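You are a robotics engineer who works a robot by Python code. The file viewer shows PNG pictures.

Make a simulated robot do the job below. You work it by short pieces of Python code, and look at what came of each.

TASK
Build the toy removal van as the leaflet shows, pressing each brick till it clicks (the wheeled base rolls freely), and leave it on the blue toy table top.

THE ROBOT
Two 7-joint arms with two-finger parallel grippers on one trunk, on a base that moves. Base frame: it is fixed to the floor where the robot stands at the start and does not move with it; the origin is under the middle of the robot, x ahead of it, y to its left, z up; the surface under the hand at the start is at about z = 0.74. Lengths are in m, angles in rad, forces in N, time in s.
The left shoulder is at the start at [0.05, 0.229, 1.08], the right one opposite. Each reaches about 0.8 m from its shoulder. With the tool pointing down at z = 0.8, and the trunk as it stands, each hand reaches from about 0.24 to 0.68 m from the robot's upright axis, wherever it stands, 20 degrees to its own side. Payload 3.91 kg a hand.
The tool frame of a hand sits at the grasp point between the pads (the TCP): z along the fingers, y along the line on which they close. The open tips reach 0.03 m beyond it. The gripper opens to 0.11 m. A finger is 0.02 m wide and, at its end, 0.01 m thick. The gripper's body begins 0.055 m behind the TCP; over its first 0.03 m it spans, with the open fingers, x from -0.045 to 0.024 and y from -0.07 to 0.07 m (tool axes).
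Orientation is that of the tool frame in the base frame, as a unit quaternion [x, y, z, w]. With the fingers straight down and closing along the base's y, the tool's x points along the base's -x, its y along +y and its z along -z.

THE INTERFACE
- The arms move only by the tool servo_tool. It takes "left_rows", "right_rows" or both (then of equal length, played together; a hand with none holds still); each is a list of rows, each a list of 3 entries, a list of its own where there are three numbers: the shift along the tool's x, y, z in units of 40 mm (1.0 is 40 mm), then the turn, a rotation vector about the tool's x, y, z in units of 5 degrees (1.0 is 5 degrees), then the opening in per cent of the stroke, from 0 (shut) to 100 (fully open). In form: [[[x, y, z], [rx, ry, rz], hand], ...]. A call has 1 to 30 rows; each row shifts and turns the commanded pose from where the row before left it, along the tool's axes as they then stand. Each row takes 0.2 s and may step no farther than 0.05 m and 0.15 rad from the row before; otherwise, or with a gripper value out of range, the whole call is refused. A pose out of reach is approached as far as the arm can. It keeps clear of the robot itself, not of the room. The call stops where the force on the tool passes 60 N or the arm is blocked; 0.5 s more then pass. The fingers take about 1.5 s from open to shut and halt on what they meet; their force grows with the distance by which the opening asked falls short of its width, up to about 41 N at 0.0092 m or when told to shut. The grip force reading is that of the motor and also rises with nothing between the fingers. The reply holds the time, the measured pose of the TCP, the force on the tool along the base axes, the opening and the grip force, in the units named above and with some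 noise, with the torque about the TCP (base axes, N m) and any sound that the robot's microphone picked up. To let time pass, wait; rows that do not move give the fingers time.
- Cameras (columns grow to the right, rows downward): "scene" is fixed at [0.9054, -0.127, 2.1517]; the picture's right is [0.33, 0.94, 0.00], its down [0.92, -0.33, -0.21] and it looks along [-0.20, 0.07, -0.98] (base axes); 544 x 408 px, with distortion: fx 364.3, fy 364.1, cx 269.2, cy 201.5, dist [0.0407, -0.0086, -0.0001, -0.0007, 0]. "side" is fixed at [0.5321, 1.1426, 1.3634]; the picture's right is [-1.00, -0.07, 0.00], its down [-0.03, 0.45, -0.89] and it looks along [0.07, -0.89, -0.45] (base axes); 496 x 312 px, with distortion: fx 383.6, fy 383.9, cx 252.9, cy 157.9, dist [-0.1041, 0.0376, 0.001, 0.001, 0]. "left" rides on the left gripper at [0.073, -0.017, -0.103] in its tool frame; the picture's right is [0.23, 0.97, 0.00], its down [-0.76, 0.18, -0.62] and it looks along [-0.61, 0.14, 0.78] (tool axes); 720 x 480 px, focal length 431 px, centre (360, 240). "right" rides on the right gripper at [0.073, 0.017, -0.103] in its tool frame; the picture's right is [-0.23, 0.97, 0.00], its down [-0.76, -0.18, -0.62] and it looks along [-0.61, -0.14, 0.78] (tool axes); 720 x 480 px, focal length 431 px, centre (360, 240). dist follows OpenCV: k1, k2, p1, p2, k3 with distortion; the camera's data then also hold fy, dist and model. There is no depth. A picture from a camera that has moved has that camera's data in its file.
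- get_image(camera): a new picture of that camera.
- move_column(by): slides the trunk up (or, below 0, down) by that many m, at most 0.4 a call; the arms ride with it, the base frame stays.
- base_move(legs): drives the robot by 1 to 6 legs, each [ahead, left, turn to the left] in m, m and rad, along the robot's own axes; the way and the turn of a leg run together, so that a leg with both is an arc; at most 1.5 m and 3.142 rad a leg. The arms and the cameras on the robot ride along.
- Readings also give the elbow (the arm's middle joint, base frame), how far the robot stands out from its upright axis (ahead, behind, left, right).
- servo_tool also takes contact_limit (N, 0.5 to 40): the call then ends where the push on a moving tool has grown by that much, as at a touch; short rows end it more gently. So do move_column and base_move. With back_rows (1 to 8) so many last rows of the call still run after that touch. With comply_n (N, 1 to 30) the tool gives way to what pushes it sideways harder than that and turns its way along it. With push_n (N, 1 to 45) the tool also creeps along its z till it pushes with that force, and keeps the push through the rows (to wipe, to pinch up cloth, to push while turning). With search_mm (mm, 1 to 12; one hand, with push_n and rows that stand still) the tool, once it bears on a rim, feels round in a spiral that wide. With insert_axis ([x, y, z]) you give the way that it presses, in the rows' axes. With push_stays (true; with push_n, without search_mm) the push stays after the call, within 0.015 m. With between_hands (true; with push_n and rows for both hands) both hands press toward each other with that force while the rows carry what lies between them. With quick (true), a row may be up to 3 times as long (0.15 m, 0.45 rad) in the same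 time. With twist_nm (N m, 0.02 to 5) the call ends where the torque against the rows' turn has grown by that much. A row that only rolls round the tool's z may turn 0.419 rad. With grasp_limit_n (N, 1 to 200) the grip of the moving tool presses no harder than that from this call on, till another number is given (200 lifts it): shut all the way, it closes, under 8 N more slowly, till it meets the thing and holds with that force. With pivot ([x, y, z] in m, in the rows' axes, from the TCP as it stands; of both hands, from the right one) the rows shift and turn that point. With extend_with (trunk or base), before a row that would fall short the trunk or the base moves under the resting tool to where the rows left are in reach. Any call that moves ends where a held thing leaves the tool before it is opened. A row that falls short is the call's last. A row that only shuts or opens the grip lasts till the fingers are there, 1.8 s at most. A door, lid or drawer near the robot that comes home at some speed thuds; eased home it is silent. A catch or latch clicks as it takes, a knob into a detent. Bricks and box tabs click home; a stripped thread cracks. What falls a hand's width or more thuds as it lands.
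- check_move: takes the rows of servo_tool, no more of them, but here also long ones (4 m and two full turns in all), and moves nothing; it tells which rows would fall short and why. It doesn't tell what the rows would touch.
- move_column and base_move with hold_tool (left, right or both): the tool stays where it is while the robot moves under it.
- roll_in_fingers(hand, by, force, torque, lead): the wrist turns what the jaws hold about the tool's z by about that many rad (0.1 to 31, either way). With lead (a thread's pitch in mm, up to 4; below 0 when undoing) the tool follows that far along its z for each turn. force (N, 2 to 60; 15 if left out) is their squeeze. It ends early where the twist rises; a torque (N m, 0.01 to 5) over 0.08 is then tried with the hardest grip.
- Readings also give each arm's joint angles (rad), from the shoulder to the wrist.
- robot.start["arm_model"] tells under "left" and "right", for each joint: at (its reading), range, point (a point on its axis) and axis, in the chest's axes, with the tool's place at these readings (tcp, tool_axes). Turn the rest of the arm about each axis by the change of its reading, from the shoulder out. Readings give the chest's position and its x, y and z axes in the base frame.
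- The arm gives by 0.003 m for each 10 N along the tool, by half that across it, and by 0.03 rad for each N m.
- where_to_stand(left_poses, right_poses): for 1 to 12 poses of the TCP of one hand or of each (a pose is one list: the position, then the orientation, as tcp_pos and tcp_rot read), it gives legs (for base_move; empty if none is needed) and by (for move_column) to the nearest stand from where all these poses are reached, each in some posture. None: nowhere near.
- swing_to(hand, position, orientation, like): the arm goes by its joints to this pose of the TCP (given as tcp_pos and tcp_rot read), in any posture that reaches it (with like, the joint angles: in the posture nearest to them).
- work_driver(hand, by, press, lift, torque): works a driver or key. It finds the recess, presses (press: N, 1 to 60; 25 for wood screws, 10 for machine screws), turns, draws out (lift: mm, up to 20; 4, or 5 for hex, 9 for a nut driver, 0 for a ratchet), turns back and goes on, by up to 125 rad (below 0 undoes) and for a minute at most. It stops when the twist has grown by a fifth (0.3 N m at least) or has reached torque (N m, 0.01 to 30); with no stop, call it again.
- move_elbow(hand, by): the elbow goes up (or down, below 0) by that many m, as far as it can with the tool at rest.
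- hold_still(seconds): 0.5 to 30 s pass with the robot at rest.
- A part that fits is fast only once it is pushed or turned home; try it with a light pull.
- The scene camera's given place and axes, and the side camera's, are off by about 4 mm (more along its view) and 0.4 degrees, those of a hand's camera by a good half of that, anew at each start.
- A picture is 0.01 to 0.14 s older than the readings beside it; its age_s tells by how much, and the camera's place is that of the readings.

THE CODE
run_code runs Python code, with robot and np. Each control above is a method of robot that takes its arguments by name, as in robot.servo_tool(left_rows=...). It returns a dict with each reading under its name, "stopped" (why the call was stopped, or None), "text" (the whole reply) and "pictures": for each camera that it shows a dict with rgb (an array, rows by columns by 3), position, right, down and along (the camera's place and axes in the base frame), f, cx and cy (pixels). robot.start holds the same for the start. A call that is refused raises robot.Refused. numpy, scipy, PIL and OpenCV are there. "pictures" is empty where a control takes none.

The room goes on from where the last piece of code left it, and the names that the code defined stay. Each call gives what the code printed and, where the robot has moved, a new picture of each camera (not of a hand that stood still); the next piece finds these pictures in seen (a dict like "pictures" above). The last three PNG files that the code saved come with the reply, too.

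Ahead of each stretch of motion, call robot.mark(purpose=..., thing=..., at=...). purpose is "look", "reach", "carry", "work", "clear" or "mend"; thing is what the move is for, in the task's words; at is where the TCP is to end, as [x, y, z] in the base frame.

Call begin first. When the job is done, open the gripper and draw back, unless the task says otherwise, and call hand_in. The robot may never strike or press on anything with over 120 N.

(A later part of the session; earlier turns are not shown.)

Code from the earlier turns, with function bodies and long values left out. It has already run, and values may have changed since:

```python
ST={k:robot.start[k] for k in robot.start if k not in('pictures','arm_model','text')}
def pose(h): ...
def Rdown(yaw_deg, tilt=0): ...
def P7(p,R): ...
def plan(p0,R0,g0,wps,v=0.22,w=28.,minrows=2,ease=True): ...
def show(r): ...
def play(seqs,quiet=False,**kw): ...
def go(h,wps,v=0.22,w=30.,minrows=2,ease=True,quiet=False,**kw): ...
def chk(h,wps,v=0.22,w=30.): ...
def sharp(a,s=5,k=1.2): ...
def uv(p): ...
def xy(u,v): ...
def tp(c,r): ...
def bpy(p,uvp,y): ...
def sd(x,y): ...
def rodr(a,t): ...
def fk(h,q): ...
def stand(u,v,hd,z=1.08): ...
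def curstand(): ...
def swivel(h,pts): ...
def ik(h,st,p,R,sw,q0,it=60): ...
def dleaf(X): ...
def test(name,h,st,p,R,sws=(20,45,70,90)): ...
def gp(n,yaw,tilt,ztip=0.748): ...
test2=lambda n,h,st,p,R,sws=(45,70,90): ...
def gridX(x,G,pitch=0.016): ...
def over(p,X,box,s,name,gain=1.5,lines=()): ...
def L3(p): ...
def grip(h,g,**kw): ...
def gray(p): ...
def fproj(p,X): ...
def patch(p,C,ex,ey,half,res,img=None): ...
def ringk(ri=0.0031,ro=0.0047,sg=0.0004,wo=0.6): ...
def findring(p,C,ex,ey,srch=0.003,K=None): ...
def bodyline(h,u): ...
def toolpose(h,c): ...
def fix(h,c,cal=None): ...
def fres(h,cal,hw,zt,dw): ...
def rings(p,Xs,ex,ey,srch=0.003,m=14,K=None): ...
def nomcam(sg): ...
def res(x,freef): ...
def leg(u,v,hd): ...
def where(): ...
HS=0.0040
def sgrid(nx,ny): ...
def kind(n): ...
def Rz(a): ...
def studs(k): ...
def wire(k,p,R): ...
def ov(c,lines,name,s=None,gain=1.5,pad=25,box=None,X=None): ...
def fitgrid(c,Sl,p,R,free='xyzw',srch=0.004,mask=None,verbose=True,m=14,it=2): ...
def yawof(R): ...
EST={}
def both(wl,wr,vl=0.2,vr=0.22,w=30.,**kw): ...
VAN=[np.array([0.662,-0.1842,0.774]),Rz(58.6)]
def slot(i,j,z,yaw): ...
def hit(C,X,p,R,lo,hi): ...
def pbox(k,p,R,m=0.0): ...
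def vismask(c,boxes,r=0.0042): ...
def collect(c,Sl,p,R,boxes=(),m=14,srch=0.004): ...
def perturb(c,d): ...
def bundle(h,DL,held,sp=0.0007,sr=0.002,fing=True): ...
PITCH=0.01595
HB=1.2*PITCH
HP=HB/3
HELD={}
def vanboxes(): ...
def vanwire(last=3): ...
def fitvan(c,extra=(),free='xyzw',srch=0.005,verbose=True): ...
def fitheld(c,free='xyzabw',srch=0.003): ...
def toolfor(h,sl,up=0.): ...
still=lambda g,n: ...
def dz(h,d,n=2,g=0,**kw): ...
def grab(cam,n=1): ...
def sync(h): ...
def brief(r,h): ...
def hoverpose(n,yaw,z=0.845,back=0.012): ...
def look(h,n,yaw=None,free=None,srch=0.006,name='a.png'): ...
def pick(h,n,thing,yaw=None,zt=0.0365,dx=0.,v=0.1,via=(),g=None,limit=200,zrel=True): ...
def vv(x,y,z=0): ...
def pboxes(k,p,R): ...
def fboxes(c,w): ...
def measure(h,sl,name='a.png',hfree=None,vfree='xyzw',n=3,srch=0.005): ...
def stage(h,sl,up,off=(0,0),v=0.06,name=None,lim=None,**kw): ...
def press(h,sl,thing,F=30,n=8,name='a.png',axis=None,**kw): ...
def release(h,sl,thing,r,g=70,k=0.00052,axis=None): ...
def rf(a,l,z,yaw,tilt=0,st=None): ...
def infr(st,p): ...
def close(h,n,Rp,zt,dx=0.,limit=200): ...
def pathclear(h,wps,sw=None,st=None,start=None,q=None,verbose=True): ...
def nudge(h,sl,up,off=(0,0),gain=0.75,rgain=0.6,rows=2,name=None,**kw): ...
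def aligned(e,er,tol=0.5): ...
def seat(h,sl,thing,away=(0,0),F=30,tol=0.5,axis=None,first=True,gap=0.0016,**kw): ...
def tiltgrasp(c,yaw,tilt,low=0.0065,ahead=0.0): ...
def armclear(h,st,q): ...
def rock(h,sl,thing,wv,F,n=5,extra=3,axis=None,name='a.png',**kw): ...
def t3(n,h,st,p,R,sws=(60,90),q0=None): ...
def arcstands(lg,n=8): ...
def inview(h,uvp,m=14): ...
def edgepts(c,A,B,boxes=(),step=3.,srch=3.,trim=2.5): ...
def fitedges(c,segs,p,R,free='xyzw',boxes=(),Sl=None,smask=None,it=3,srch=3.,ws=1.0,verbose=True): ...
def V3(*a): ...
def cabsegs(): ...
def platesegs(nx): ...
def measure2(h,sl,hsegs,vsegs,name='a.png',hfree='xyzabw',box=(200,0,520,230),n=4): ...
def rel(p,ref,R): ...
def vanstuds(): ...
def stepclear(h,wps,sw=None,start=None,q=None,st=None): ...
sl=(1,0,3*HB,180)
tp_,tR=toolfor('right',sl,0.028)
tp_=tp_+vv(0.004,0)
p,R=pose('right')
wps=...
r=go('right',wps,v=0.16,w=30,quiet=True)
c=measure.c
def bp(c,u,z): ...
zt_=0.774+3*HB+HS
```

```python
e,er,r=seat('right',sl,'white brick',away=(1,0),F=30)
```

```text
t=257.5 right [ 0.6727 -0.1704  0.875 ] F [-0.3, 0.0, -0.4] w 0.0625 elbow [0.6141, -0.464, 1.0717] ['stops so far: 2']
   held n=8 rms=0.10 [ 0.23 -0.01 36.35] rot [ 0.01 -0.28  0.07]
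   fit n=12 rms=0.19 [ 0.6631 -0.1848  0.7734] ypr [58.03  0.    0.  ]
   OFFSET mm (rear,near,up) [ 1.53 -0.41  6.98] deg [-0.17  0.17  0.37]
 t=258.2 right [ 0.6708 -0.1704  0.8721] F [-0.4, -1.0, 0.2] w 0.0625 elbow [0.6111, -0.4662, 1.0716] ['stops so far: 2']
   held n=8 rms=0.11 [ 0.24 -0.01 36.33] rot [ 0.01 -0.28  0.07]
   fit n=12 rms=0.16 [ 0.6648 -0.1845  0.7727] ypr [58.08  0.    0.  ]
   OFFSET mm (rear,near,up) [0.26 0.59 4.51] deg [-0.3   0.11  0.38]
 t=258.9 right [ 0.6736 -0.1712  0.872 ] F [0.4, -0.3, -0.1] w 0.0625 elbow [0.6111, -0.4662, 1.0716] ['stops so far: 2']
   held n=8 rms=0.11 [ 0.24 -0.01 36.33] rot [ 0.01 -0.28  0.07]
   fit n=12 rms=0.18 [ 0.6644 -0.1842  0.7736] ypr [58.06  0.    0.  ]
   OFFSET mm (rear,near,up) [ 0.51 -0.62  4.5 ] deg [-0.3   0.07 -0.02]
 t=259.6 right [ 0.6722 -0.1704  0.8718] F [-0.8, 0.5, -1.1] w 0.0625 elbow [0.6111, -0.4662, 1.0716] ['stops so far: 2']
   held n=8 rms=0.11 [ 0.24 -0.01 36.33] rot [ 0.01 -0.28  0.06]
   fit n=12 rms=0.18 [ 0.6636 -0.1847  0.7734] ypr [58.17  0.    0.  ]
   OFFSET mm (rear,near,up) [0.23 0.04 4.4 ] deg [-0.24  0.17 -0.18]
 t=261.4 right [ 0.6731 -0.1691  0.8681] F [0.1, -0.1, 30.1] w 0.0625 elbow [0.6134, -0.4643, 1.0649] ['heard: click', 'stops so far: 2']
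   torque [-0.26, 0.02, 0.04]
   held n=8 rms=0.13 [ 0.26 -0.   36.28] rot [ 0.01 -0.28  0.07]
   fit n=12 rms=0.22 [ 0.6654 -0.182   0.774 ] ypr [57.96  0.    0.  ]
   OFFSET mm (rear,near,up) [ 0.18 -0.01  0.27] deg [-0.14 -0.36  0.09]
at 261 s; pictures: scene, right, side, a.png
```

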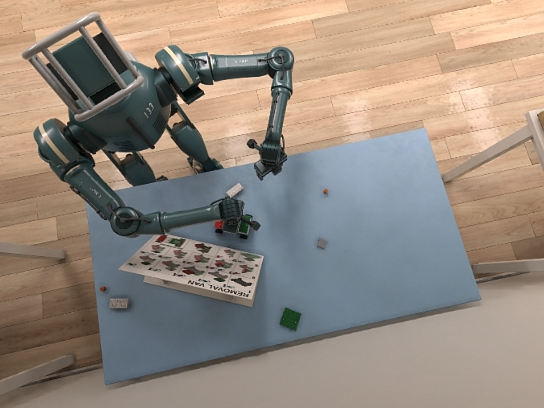

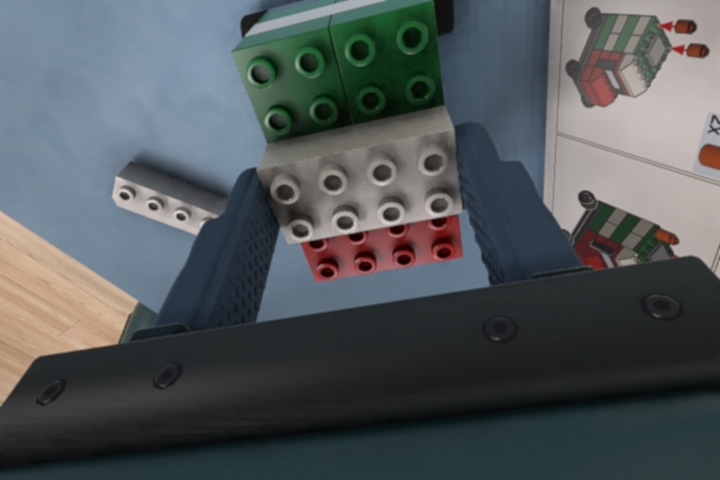

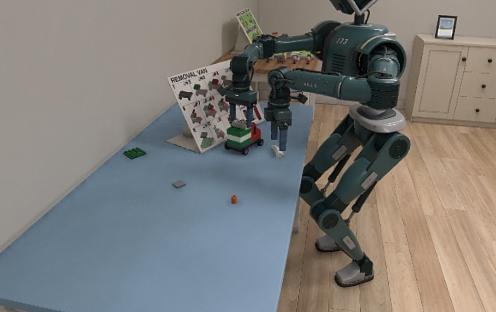

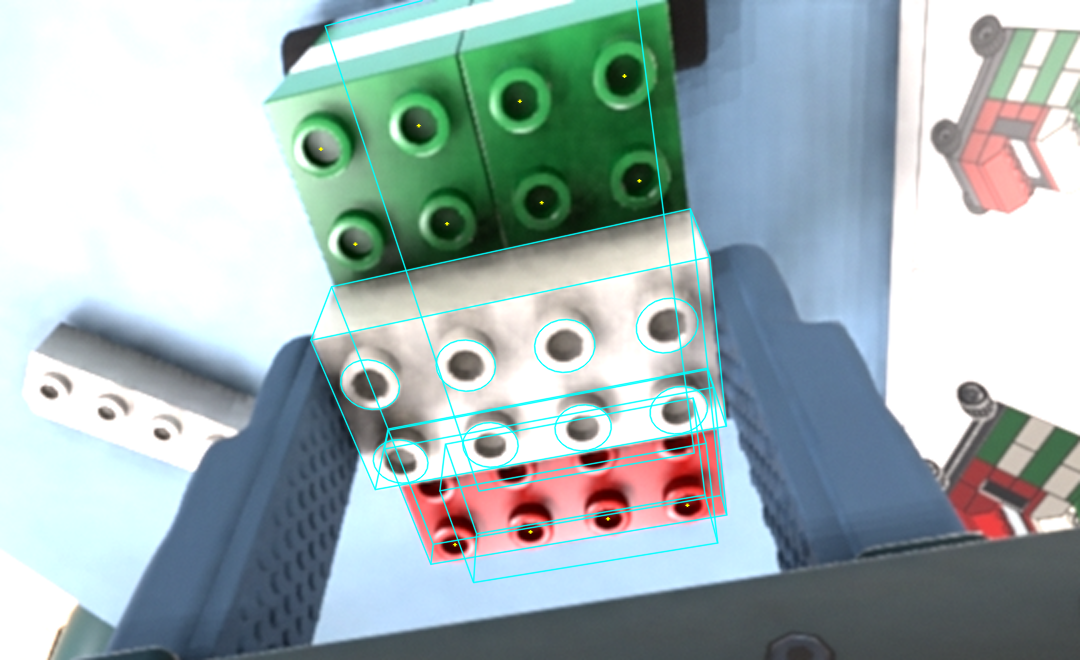

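```python
p,R=release('right',sl,'white brick',r,g=73,k=0.00047)
hp_,hR_=hoverpose('w3',-20.5,0.85);print(hp_)
wps=[(p+[0,0,0.035],R,73),(np.array([0.61,-0.33,0.955]),Rdown(-95),73),(np.array([0.59,-0.52,0.985]),Rdown(-60),73),(np.array([0.66,-0.68,0.965]),Rdown(-35),73),(np.array([0.765,-0.69,0.90]),Rdown(-22),73),(hp_,hR_,73)]
stepclear('right',wps);print(chk('right',wps))
```

```text
t=262.3 right [ 0.673  -0.1698  0.8682] F [-1.1, 0.5, 3.0] w 0.0625 elbow [0.6148, -0.4646, 1.0667] ['stops so far: 2']
 t=262.9 right [ 0.6726 -0.17    0.8668] F [0.9, -0.1, 0.3] w 0.08 elbow [0.6153, -0.4665, 1.0638] ['stops so far: 2']
[ 0.7917 -0.6671  0.85  ]
[ 0.672 -0.172  0.885]    58 [0.092 0.102 0.141 0.083] 0.000 [ 1.57 -0.07 -1.57  1.08 -1.58  1.56  0.44]
[ 0.664 -0.193  0.907]    62 [0.082 0.092 0.149 0.091] 0.000 [ 1.6   0.01 -1.55  1.22 -1.55  1.6   0.44]
[ 0.65  -0.227  0.919]    67 [0.067 0.077 0.149 0.092] 0.000 [ 1.62  0.13 -1.53  1.41 -1.53  1.62  0.41]
[ 0.637 -0.261  0.931]    73 [0.065 0.075 0.149 0.093] 0.000 [ 1.64  0.24 -1.52  1.59 -1.5   1.64  0.37]
[ 0.623 -0.296  0.943]    79 [0.075 0.082 0.149 0.095] 0.000 [ 1.66  0.35 -1.5   1.74 -1.47  1.65  0.32]
[ 0.61  -0.33   0.955]    85 [0.094 0.094 0.149 0.098] 0.000 [ 1.69  0.45 -1.48  1.88 -1.43  1.67  0.26]
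[ 0.606 -0.367  0.961]    92 [0.119 0.106 0.138 0.09 ] 0.000 [ 1.71  0.57 -1.47  1.99 -1.4   1.68  0.14]
[ 0.602 -0.403  0.967]    99 [0.151 0.12  0.127 0.082] 0.000 [ 1.73  0.69 -1.47  2.08 -1.36  1.69 -0.01]
[ 0.598 -0.44   0.972]   105 [0.187 0.135 0.116 0.075] 0.000 [ 1.76  0.82 -1.47  2.17 -1.33  1.69 -0.17]
[ 0.595 -0.477  0.978]   112 [0.225 0.15  0.105 0.065] 0.000 [ 1.81  0.95 -1.5   2.24 -1.29  1.7  -0.35]
[ 0.591 -0.514  0.984]   119 [0.26  0.163 0.099 0.058] 0.000 [ 1.9   1.09 -1.55  2.29 -1.25  1.7  -0.55]
[ 0.603 -0.549  0.981]   125 [0.287 0.156 0.083 0.042] 0.000 [ 2.    1.22 -1.67  2.29 -1.26  1.7  -0.79]
[ 0.618 -0.584  0.977]   130 [0.305 0.146 0.072 0.03 ] 0.000 [ 2.16  1.32 -1.87  2.25 -1.29  1.69 -1.04]
[ 0.634 -0.62   0.973]   136 [0.317 0.143 0.073 0.046] 0.000 [ 2.42  1.4  -2.16  2.2  -1.32  1.69 -1.28]
[ 0.649 -0.655  0.968]   141 [0.323 0.151 0.085 0.061] 0.004 [ 2.8   1.44 -2.57  2.13 -1.35  1.69 -1.52]
[ 0.669 -0.681  0.959]   146 [0.324 0.202 0.114 0.067] 0.082 [ 2.97  1.49 -2.57  2.06 -1.4   1.71 -1.72]
[ 0.702 -0.684  0.939]   150 [0.317 0.132 0.088 0.06 ] 0.000 [ 2.25  1.44 -2.14  1.93 -1.46  1.65 -1.85]
[ 0.735 -0.687  0.919]   154 [0.306 0.121 0.09  0.065] 0.000 [ 1.85  1.39 -1.78  1.8  -1.51  1.62 -1.98]
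[ 0.766 -0.689  0.897]   158 [0.292 0.116 0.098 0.068] 0.000 [ 1.64  1.32 -1.61  1.66 -1.55  1.59 -2.11]
[ 0.783 -0.674  0.866]   159 [0.276 0.096 0.091 0.058] 0.000 [ 1.47  1.24 -1.5   1.59 -1.6   1.54 -2.13]
[ 0.792 -0.667  0.85 ]   160 [0.267 0.089 0.089 0.058] 0.000 [ 1.41  1.2  -1.47  1.55 -1.63  1.52 -2.14]
every row is in reach
at 263 s; pictures: scene, right, side
```

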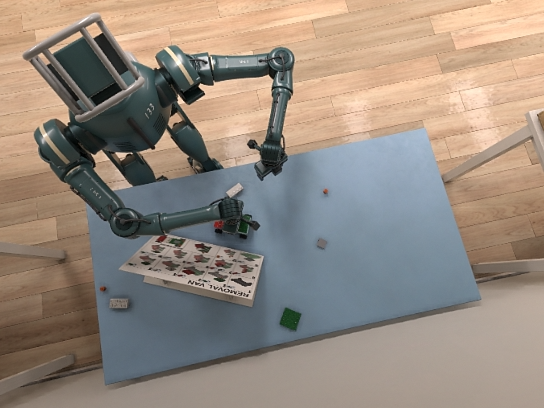

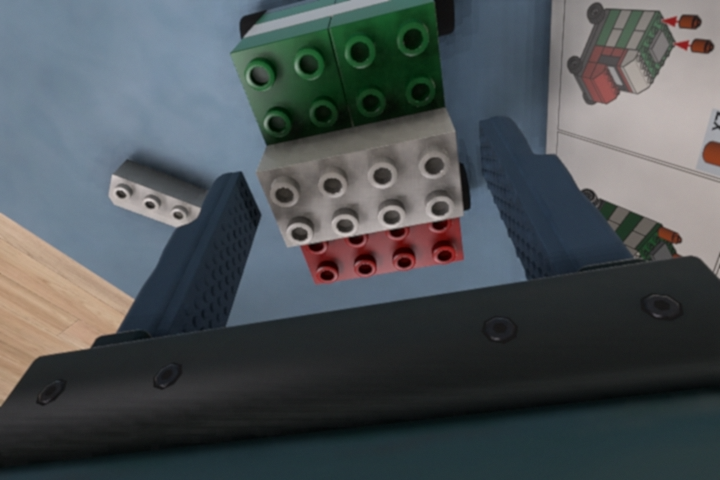

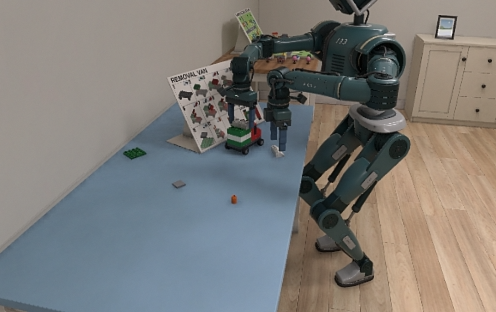

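```python
wps=[(p+[0,0,0.035],R,73),(np.array([0.615,-0.33,0.96]),Rdown(-95),73),(np.array([0.595,-0.53,1.01]),Rdown(-60),73),(np.array([0.66,-0.675,0.985]),Rdown(-35),73),(np.array([0.765,-0.688,0.905]),Rdown(-22),73),(hp_,hR_,73)]
m,_,_=pathclear('right',wps);t=chk('right',wps);print(t)
if m.min()>0.03 and 'every row' in t:
    robot.mark(purpose='reach',thing='white brick',at=[0.803,-0.671,0.778])
    r=go('right',wps,v=0.2,w=35,quiet=True);brief(r,'right');print(r['right_joint angles'])
    print(look('right','w3',-20.5,srch=0.006)[2:])
```

```text
leaflet clearance (upper,fore,wrist,hand) [0.066 0.076 0.081 0.036] ik err 0.0134 sw 90 
   qmin [ 1.41 -0.07 -2.57  1.08 -1.63  1.52 -2.14] qmax [ 2.86  1.43 -1.46  2.25 -1.19  1.74  0.44]
every row is in reach
 t=267.6 right [ 0.791  -0.6672  0.8522] F [0.3, -1.0, 0.3] w 0.08 elbow [0.5409, -0.8289, 1.0519] ['stops so far: 2']
[1.349, 1.197, -1.393, 1.543, -1.648, 1.545, -2.142]
   fit n=8 rms=0.08 [ 0.803  -0.669   0.7416] ypr [-20.55   0.     0.  ]
(np.float64(0.07922356487885604), 8)
at 268 s; pictures: scene, right, side, a.png
```

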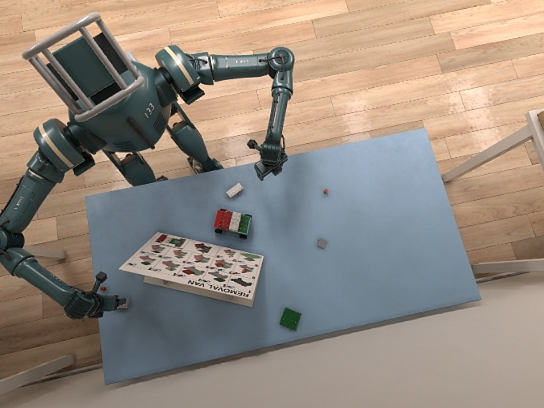

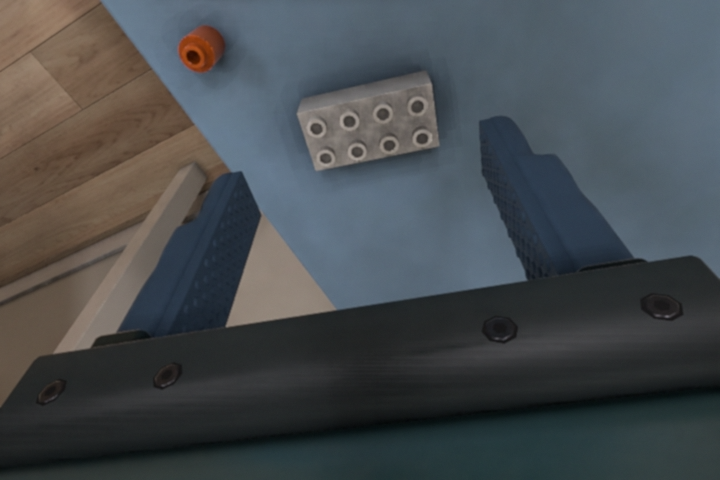

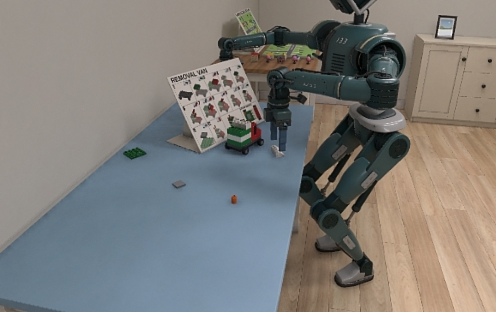

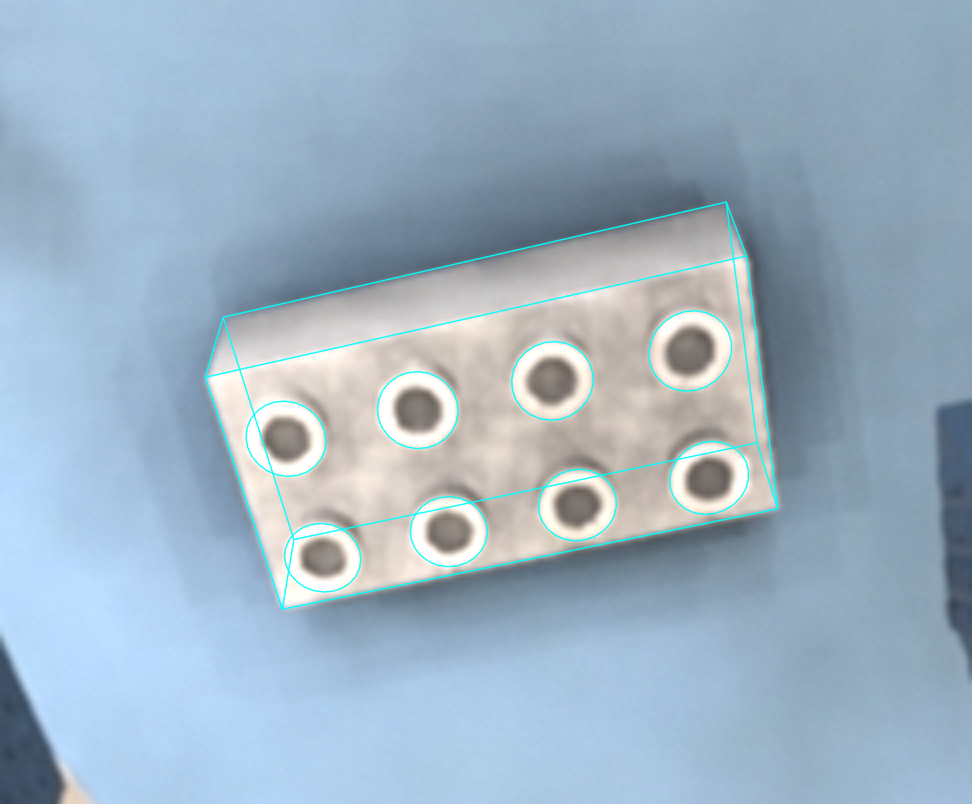

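```python
c=look.c
pp,RR,rms,m=fitgrid(c,studs('round'),EST['or1'][0],Rz(0),'xy',0.006);OR1=[EST['or1'][0],pp]
c=pick('right','w3','white brick',-20.5,dx=0.001)
k,hp,hR=HELD['right'];pt,Rt=c['tool'];ov(c,wire(k,pt+Rt.apply(hp),Rt*hR),'a.png',gain=1.6,pad=50,s=3)
sl=(3,0,3*HB,0)
tp_,tR=toolfor('right',sl,0.034);tp_=tp_+vv(0.005,0)
p,R=pose('right')
wps=[(p+[-0.006,-0.004,0.05],R,0),(np.array([0.755,-0.69,0.92]),Rdown(-20),0),(np.array([0.65,-0.68,1.0]),Rdown(-14),0),(np.array([0.595,-0.54,1.02]),Rdown(5),0),(np.array([0.615,-0.33,0.97]),Rdown(38),0),(tp_+[-0.012,-0.024,0.025],Rdown(56),0),(tp_,tR,0)]
stepclear('right',wps);print(chk('right',wps))
```

```text
fit n=1 rms=0.00 [ 0.7327 -0.7126  0.742 ] ypr [0. 0. 0.]
 t=269.1 right [ 0.8023 -0.6703  0.7772] F [0.0, 0.8, 0.4] w 0.08 elbow [0.5491, -0.8182, 1.0294] ['stops so far: 2']
   width 0.0625 41.0 None
   held n=8 rms=0.20 [-0.14 -0.04 35.68] rot [ 0.13 -0.18  0.09]
[ 0.8   -0.67   0.797]   160 [0.258 0.093 0.098 0.086] 0.000 [ 1.28  1.16 -1.46  1.47 -1.66  1.4  -2.18]
[ 0.792 -0.674  0.836]   160 [0.268 0.093 0.096 0.07 ] 0.000 [ 1.43  1.21 -1.54  1.53 -1.61  1.46 -2.16]
[ 0.776 -0.681  0.872]   160 [0.284 0.101 0.095 0.065] 0.000 [ 1.6   1.27 -1.65  1.62 -1.56  1.52 -2.14]
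[ 0.761 -0.688  0.908]   160 [0.297 0.119 0.096 0.073] 0.000 [ 1.84  1.32 -1.82  1.68 -1.51  1.57 -2.13]
[ 0.734 -0.688  0.936]   161 [0.309 0.132 0.091 0.064] 0.000 [ 2.15  1.37 -2.07  1.79 -1.45  1.61 -2.11]
[ 0.703 -0.685  0.96 ]   163 [0.319 0.148 0.091 0.063] 0.000 [ 2.57  1.39 -2.44  1.91 -1.39  1.64 -2.09]
[ 0.671 -0.682  0.984]   165 [0.325 0.211 0.118 0.058] 0.072 [ 2.97  1.41 -2.57  2.03 -1.32  1.7  -2.07]
[ 0.645 -0.668  1.002]   168 [0.325 0.204 0.112 0.066] 0.045 [ 2.97  1.39 -2.57  2.1  -1.26  1.73 -2.04]
[ 0.631 -0.631  1.007]   173 [0.324 0.177 0.096 0.064] 0.000 [ 2.85  1.34 -2.53  2.16 -1.21  1.7  -1.99]
[ 0.616 -0.594  1.012]   178 [0.316 0.178 0.093 0.077] 0.000 [ 2.54  1.29 -2.16  2.21 -1.17  1.71 -1.92]
[ 0.602 -0.557  1.018]  -177 [0.3   0.186 0.102 0.091] 0.000 [ 2.29  1.21 -1.87  2.24 -1.14  1.71 -1.86]
[ 0.597 -0.519  1.015]  -172 [0.275 0.185 0.108 0.089] 0.000 [ 2.09  1.09 -1.67  2.23 -1.15  1.71 -1.82]
[ 0.601 -0.481  1.006]  -166 [0.24  0.17  0.113 0.076] 0.000 [ 1.96  0.96 -1.57  2.19 -1.2   1.7  -1.83]
[ 0.604 -0.442  0.997]  -160 [0.203 0.154 0.123 0.077] 0.000 [ 1.88  0.82 -1.53  2.12 -1.25  1.69 -1.87]
[ 0.608 -0.404  0.988]  -154 [0.166 0.137 0.134 0.084] 0.000 [ 1.82  0.69 -1.51  2.04 -1.3   1.68 -1.93]
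[ 0.612 -0.365  0.978]  -147 [0.133 0.122 0.144 0.092] 0.000 [ 1.78  0.56 -1.51  1.95 -1.34  1.67 -2.  ]
[ 0.616 -0.327  0.969]  -142 [0.107 0.108 0.153 0.099] 0.000 [ 1.75  0.44 -1.51  1.84 -1.38  1.66 -2.1 ]
[ 0.631 -0.29   0.96 ]  -138 [0.09  0.098 0.155 0.099] 0.000 [ 1.73  0.33 -1.53  1.69 -1.41  1.65 -2.21]
[ 0.645 -0.254  0.95 ]  -134 [0.082 0.092 0.156 0.1  ] 0.000 [ 1.7   0.21 -1.54  1.52 -1.44  1.64 -2.33]
[ 0.659 -0.218  0.941]  -130 [0.086 0.096 0.157 0.1  ] 0.000 [ 1.68  0.09 -1.55  1.33 -1.47  1.63 -2.47]
[ 0.673 -0.182  0.932]  -126 [0.104 0.114 0.159 0.101] 0.000 [ 1.66 -0.04 -1.56  1.1  -1.49  1.62 -2.63]
[ 0.687 -0.15   0.915]  -123 [0.131 0.141 0.155 0.097] 0.000 [ 1.63 -0.19 -1.58  0.84 -1.51  1.6  -2.8 ]
[ 0.693 -0.137  0.901]  -122 [0.146 0.156 0.149 0.092] 0.000 [ 1.61 -0.27 -1.59  0.69 -1.52  1.58 -2.89]
every row is in reach
at 270 s; pictures: scene, right, side, a.png
```

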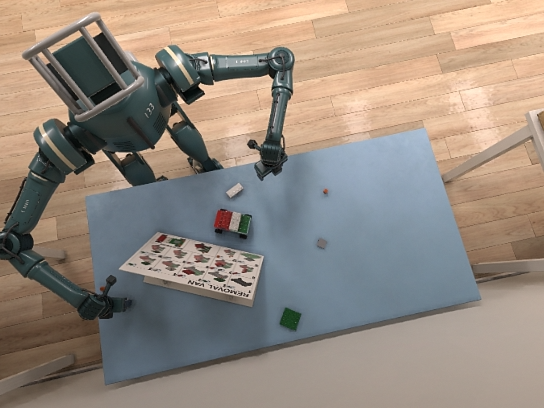

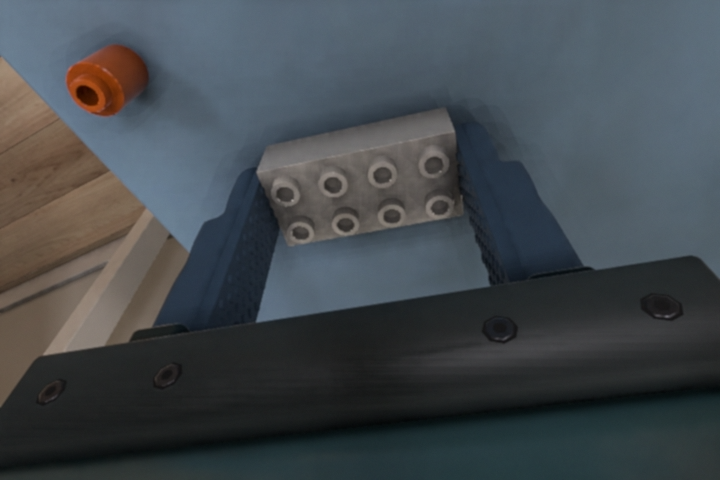

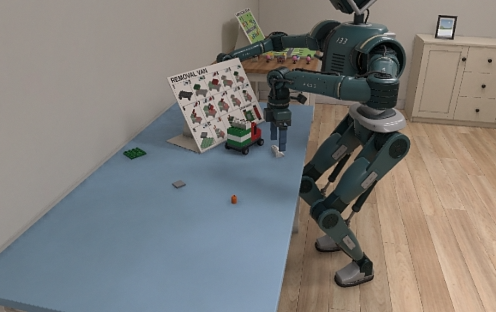

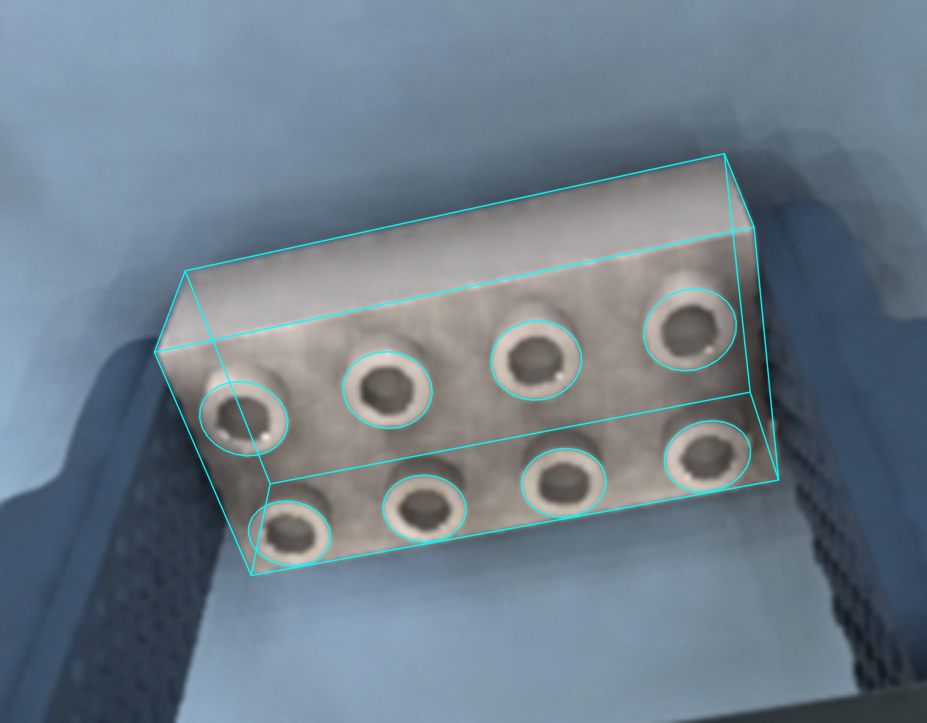

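```python
robot.mark(purpose='carry',thing='white brick',at=L3(toolfor('right',sl)[0]))
tp_,tR=toolfor('right',sl,0.033);tp_=tp_+vv(0.002,0)
wps[-2]=(tp_+[-0.012,-0.024,0.025],Rdown(56),0);wps[-1]=(tp_,tR,0)
r=go('right',wps,v=0.16,w=30,quiet=True);brief(r,'right');print(r['right_joint angles'])
VAN[0]=VAN[0]+vv(-0.003,0)
e,er=measure('right',sl,'a.png',srch=0.006)
```

```text
t=276.5 right [ 0.6928 -0.1366  0.8971] F [-0.5, 0.2, 0.1] w 0.0625 elbow [0.5815, -0.417, 1.0806] ['stops so far: 2']
[1.59, -0.274, -1.553, 0.679, -1.571, 1.602, -2.897]
   held n=8 rms=0.15 [-0.21 -0.   35.72] rot [ 0.13 -0.18  0.12]
   fit n=6 rms=0.04 [ 0.6612 -0.1881  0.7741] ypr [57.86  0.    0.  ]
   OFFSET mm (rear,near,up) [12.02 -0.61 30.22] deg [-0.35  0.38 -0.04]
at 277 s; pictures: scene, right, side, a.png
```

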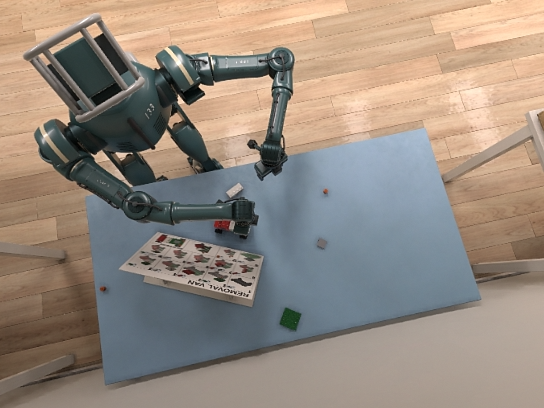

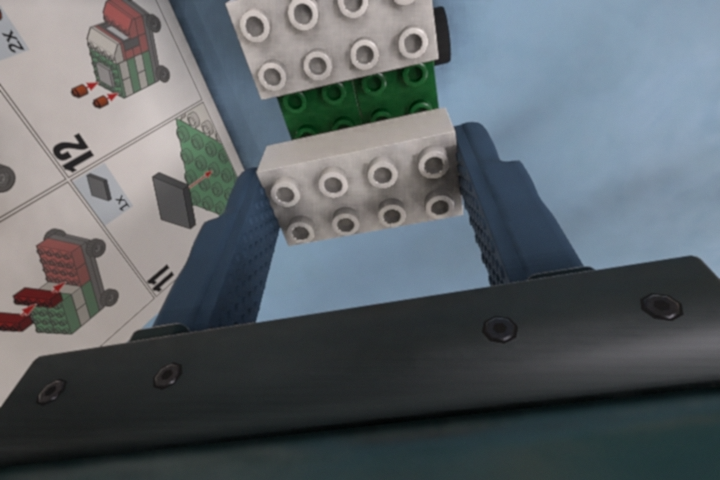

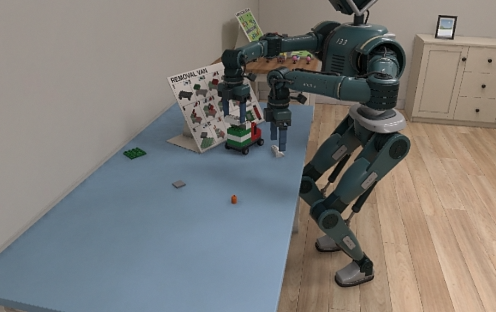

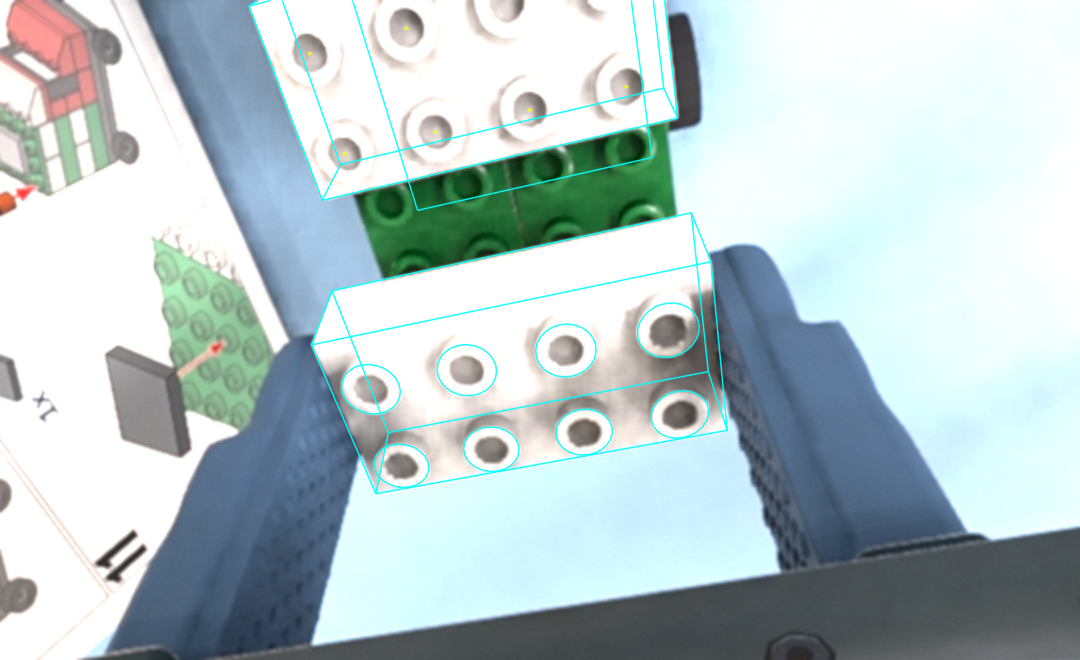

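```python
e,er,r=seat('right',sl,'white brick',away=(1,0),F=30,gap=0.001)
```

```text
t=278.2 right [ 0.6885 -0.1449  0.8738] F [0.2, 0.2, -0.6] w 0.0625 elbow [0.5945, -0.4277, 1.0684] ['stops so far: 2']
   held n=8 rms=0.16 [-0.21 -0.01 35.7 ] rot [ 0.13 -0.18  0.13]
   fit n=8 rms=0.07 [ 0.662  -0.1886  0.7728] ypr [57.87  0.    0.  ]
   OFFSET mm (rear,near,up) [ 1.99 -0.66  7.75] deg [-0.27  0.17 -0.21]
 t=278.9 right [ 0.6878 -0.148   0.8727] F [0.4, 0.4, -0.7] w 0.0625 elbow [0.594, -0.4338, 1.068] ['stops so far: 2']
   held n=8 rms=0.16 [-0.2  -0.01 35.7 ] rot [ 0.13 -0.18  0.12]
   fit n=9 rms=0.36 [ 0.6609 -0.1889  0.773 ] ypr [57.97  0.    0.  ]
   OFFSET mm (rear,near,up) [-0.34  0.07  4.99] deg [ 0.22  0.33 -0.17]
 t=281.0 right [ 0.6872 -0.1464  0.8674] F [1.2, -1.6, 28.7] w 0.0625 elbow [0.5967, -0.4314, 1.0645] ['heard: click', 'stops so far: 2']
   torque [-0.15, 0.02, 0.01]
   held n=8 rms=0.16 [-0.22 -0.01 35.69] rot [ 0.13 -0.18  0.1 ]
   fit n=9 rms=0.30 [ 0.6619 -0.1876  0.7723] ypr [58.06  0.    0.  ]
   OFFSET mm (rear,near,up) [ 0.14 -0.1   0.28] deg [-0.18 -0.35 -0.18]
at 281 s; pictures: scene, right, side, a.png
```

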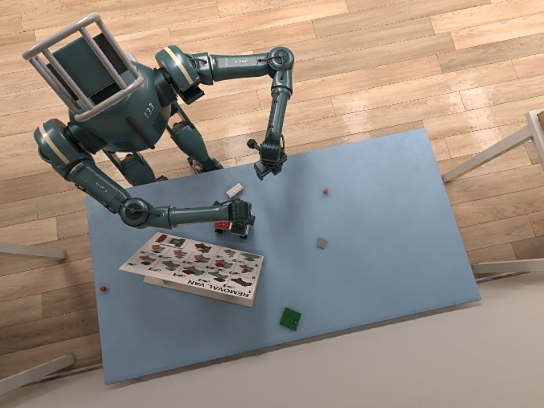

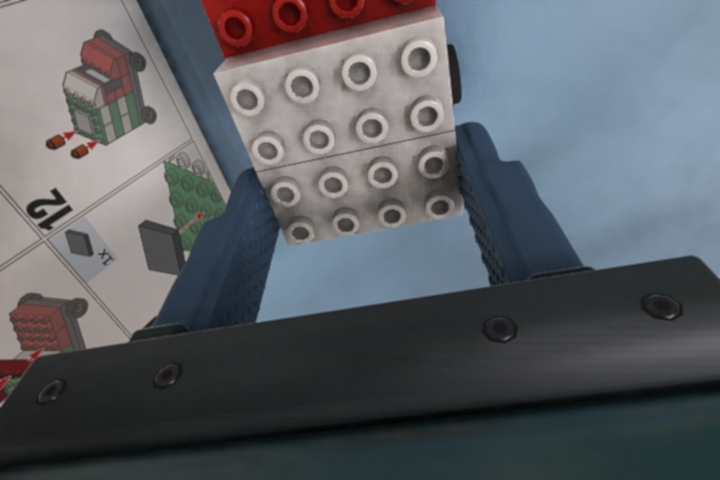

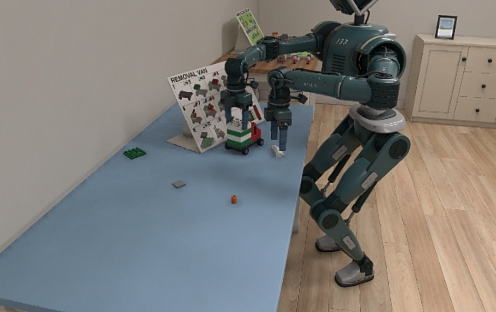

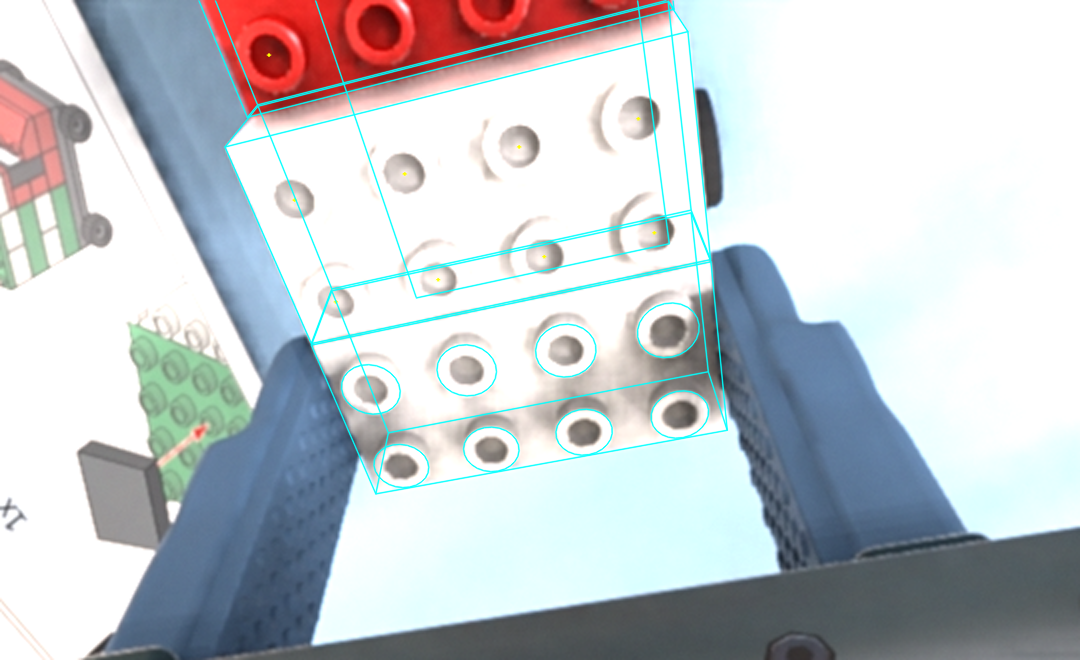

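```python
p,R=release('right',sl,'white brick',r,g=73,k=0.00048)
print(OR1)
st=curstand()
for yw in(-20,-45,-70):
    t3('or1 %d'%yw,'right',st,np.array([0.733,-0.713,0.779]),Rdown(yw),sws=(80,),q0=np.array([1.3,1.2,-1.4,1.6,-1.6,1.4,-1.8]))
ql=np.array(ST['left_joint angles']);print(swivel('left',fk('left',ql)[2]))
t3('wslope','left',st,np.array([0.538,-0.1415,0.779]),Rdown(18),sws=(80,),q0=ql)
t3('place','left',st,slot(-1,0,3*HB+HP,0)[0]+[0,0,0.0365],Rdown(58),sws=(80,),q0=ql)
SL=stand(0.573,-0.172,-27)
print(SL[0],yawof(SL[1]))
for j in(1.5,-1.5):
  for yw in(-122,-32,-77):
    t3('or %.1f %d'%(j,yw),'right',SL,slot(3.5,j,4*HB+HP,0)[0]+[0,0,0.0375],Rdown(yw),sws=(80,),q0=np.array([1.5,1.0,-1.5,2,-1.6,1.5,-1.0]))
```

```text
t=281.7 right [ 0.6873 -0.1463  0.8674] F [-0.5, -0.6, 3.5] w 0.0625 elbow [0.5954, -0.4331, 1.0619] ['stops so far: 2']
 t=282.3 right [ 0.6874 -0.147   0.8658] F [0.3, 0.6, 0.5] w 0.0803 elbow [0.596, -0.4321, 1.0622] ['stops so far: 2']
[array([ 0.733 , -0.7141,  0.742 ]), array([ 0.7327, -0.7126,  0.742 ])]
  or1 -20  sw 80 err 0.0000 [ 1.34  1.4  -1.65  1.72 -1.66  1.28 -2.15] [0.304 0.115 0.12  0.123]
  or1 -45  sw 80 err 0.0000 [ 1.34  1.4  -1.65  1.72 -1.66  1.28 -1.72] [0.304 0.115 0.12  0.1  ]
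  or1 -70  sw 80 err 0.0000 [ 1.34  1.4  -1.65  1.72 -1.66  1.28 -1.28] [0.304 0.115 0.12  0.109]
90.49093420875042
  wslope   sw 80 err 0.0000 [ 1.54  0.72 -1.89  2.02  1.39 -1.27  1.34] [0.519 0.255 0.2   0.157]
  place    sw 80 err 0.0000 [ 1.68  0.37 -1.75  1.57  1.67 -1.43  1.89] [0.45  0.19  0.135 0.077]
[ 0.2666 -0.1079  1.08  ] -34.61
  or 1.5 -122 sw 80 err 0.0089 [ 1.68 -0.4  -1.67  1.17 -1.42  1.48 -0.05] [0.251 0.216 0.161 0.103]
  or 1.5 -32 sw 80 err 0.0092 [ 1.68 -0.4  -1.67  1.17 -1.42  1.48 -1.62] [0.251 0.216 0.16  0.145]
  or 1.5 -77 sw 80 err 0.0090 [ 1.68 -0.4  -1.67  1.17 -1.42  1.48 -0.83] [0.251 0.216 0.16  0.118]
  or -1.5 -122 sw 80 err 0.0320 [ 1.66 -0.4  -1.68  0.95 -1.41  1.49 -0.22] [0.249 0.164 0.108 0.05 ]
  or -1.5 -32 sw 80 err 0.0323 [ 1.66 -0.4  -1.68  0.95 -1.41  1.49 -1.79] [0.249 0.163 0.108 0.09 ]
  or -1.5 -77 sw 80 err 0.0322 [ 1.66 -0.4  -1.68  0.95 -1.41  1.49 -1.01] [0.249 0.163 0.108 0.064]
at 282 s; pictures: scene, right, side
```

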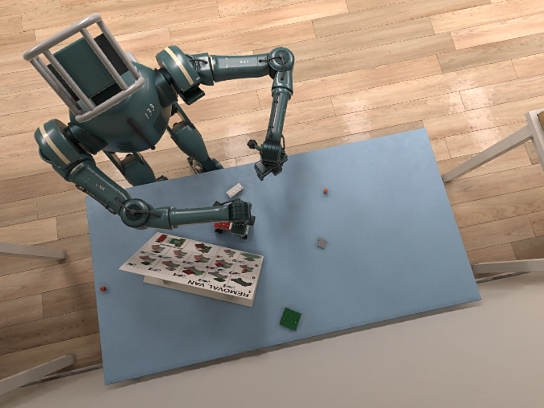

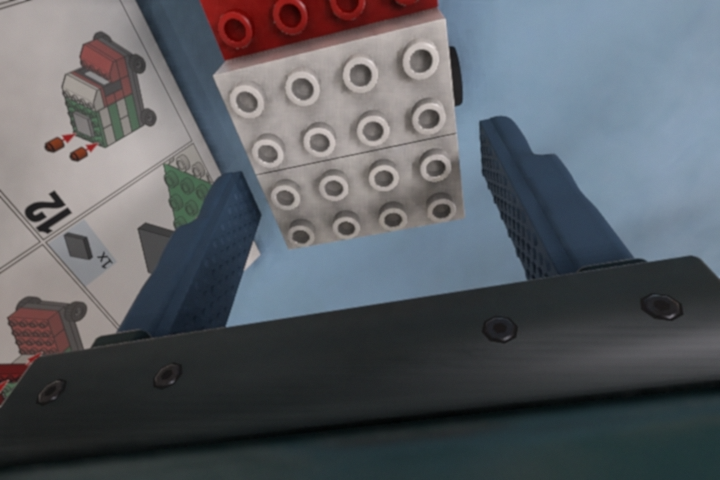

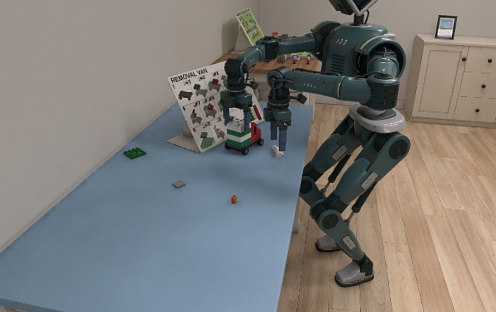

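```python
EST['or1']=(OR1[1],Rz(0))
p,R=pose('right')
ho,Ro=hoverpose('or1',-20.5,0.825,back=0.006)
wr=[(p+[-0.002,-0.004,0.035],R,73),(np.array([0.62,-0.33,0.965]),Rdown(38),65),(np.array([0.595,-0.54,1.01]),Rdown(5),50),(np.array([0.645,-0.68,0.965]),Rdown(-15),38),(ho+[-0.012,0.002,0.045],Ro,30),(ho,Ro,30)]
hl,Rl=hoverpose('wslope',18,0.845)
wl=[(hl,Rl,73)]
m,_,_=pathclear('right',wr);t=chk('right',wr);t2=chk('left',wl);print(t,t2)
if m.min()>0.03 and 'every row' in t and 'every row' in t2:
    robot.mark(purpose='reach',thing='orange round brick',at=[0.733,-0.713,0.78])
    r=both(wl,wr,vl=0.05,vr=0.2,w=35,quiet=True);brief(r,'right');brief(r,'left')
    print(look('right','or1',name='a.png')[2:]);print(look('left','wslope',name='b.png')[2:])
```

```text
leaflet clearance (upper,fore,wrist,hand) [0.067 0.077 0.084 0.045] ik err 0.0460 sw 91 
   qmin [ 0.85 -0.19 -2.57  0.84 -1.69  1.49 -2.82] qmax [ 2.97  1.56 -0.96  2.26 -1.18  1.8  -1.8 ]
every row is in reach every row is in reach
 t=287.1 right [ 0.7271 -0.7098  0.8259] F [-0.7, -1.1, -0.2] w 0.0326 elbow [0.4798, -0.8739, 1.0643] ['stops so far: 2']
 t=287.1 left [ 0.5284 -0.1452  0.8456] F [0.7, -0.6, 0.2] w 0.0803 elbow [0.3564, 0.098, 1.0441] ['stops so far: 2']
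   fit n=1 rms=0.00 [ 0.7308 -0.7139  0.742 ] ypr [0. 0. 0.]
(np.float64(2.0079248781053586e-11), 1)
   fit n=4 rms=0.05 [ 0.5334 -0.1398  0.7425] ypr [18.11  0.    0.  ]
(np.float64(0.050510477162336954), 4)
at 287 s; pictures: scene, right, left, side, a.png, b.png
```

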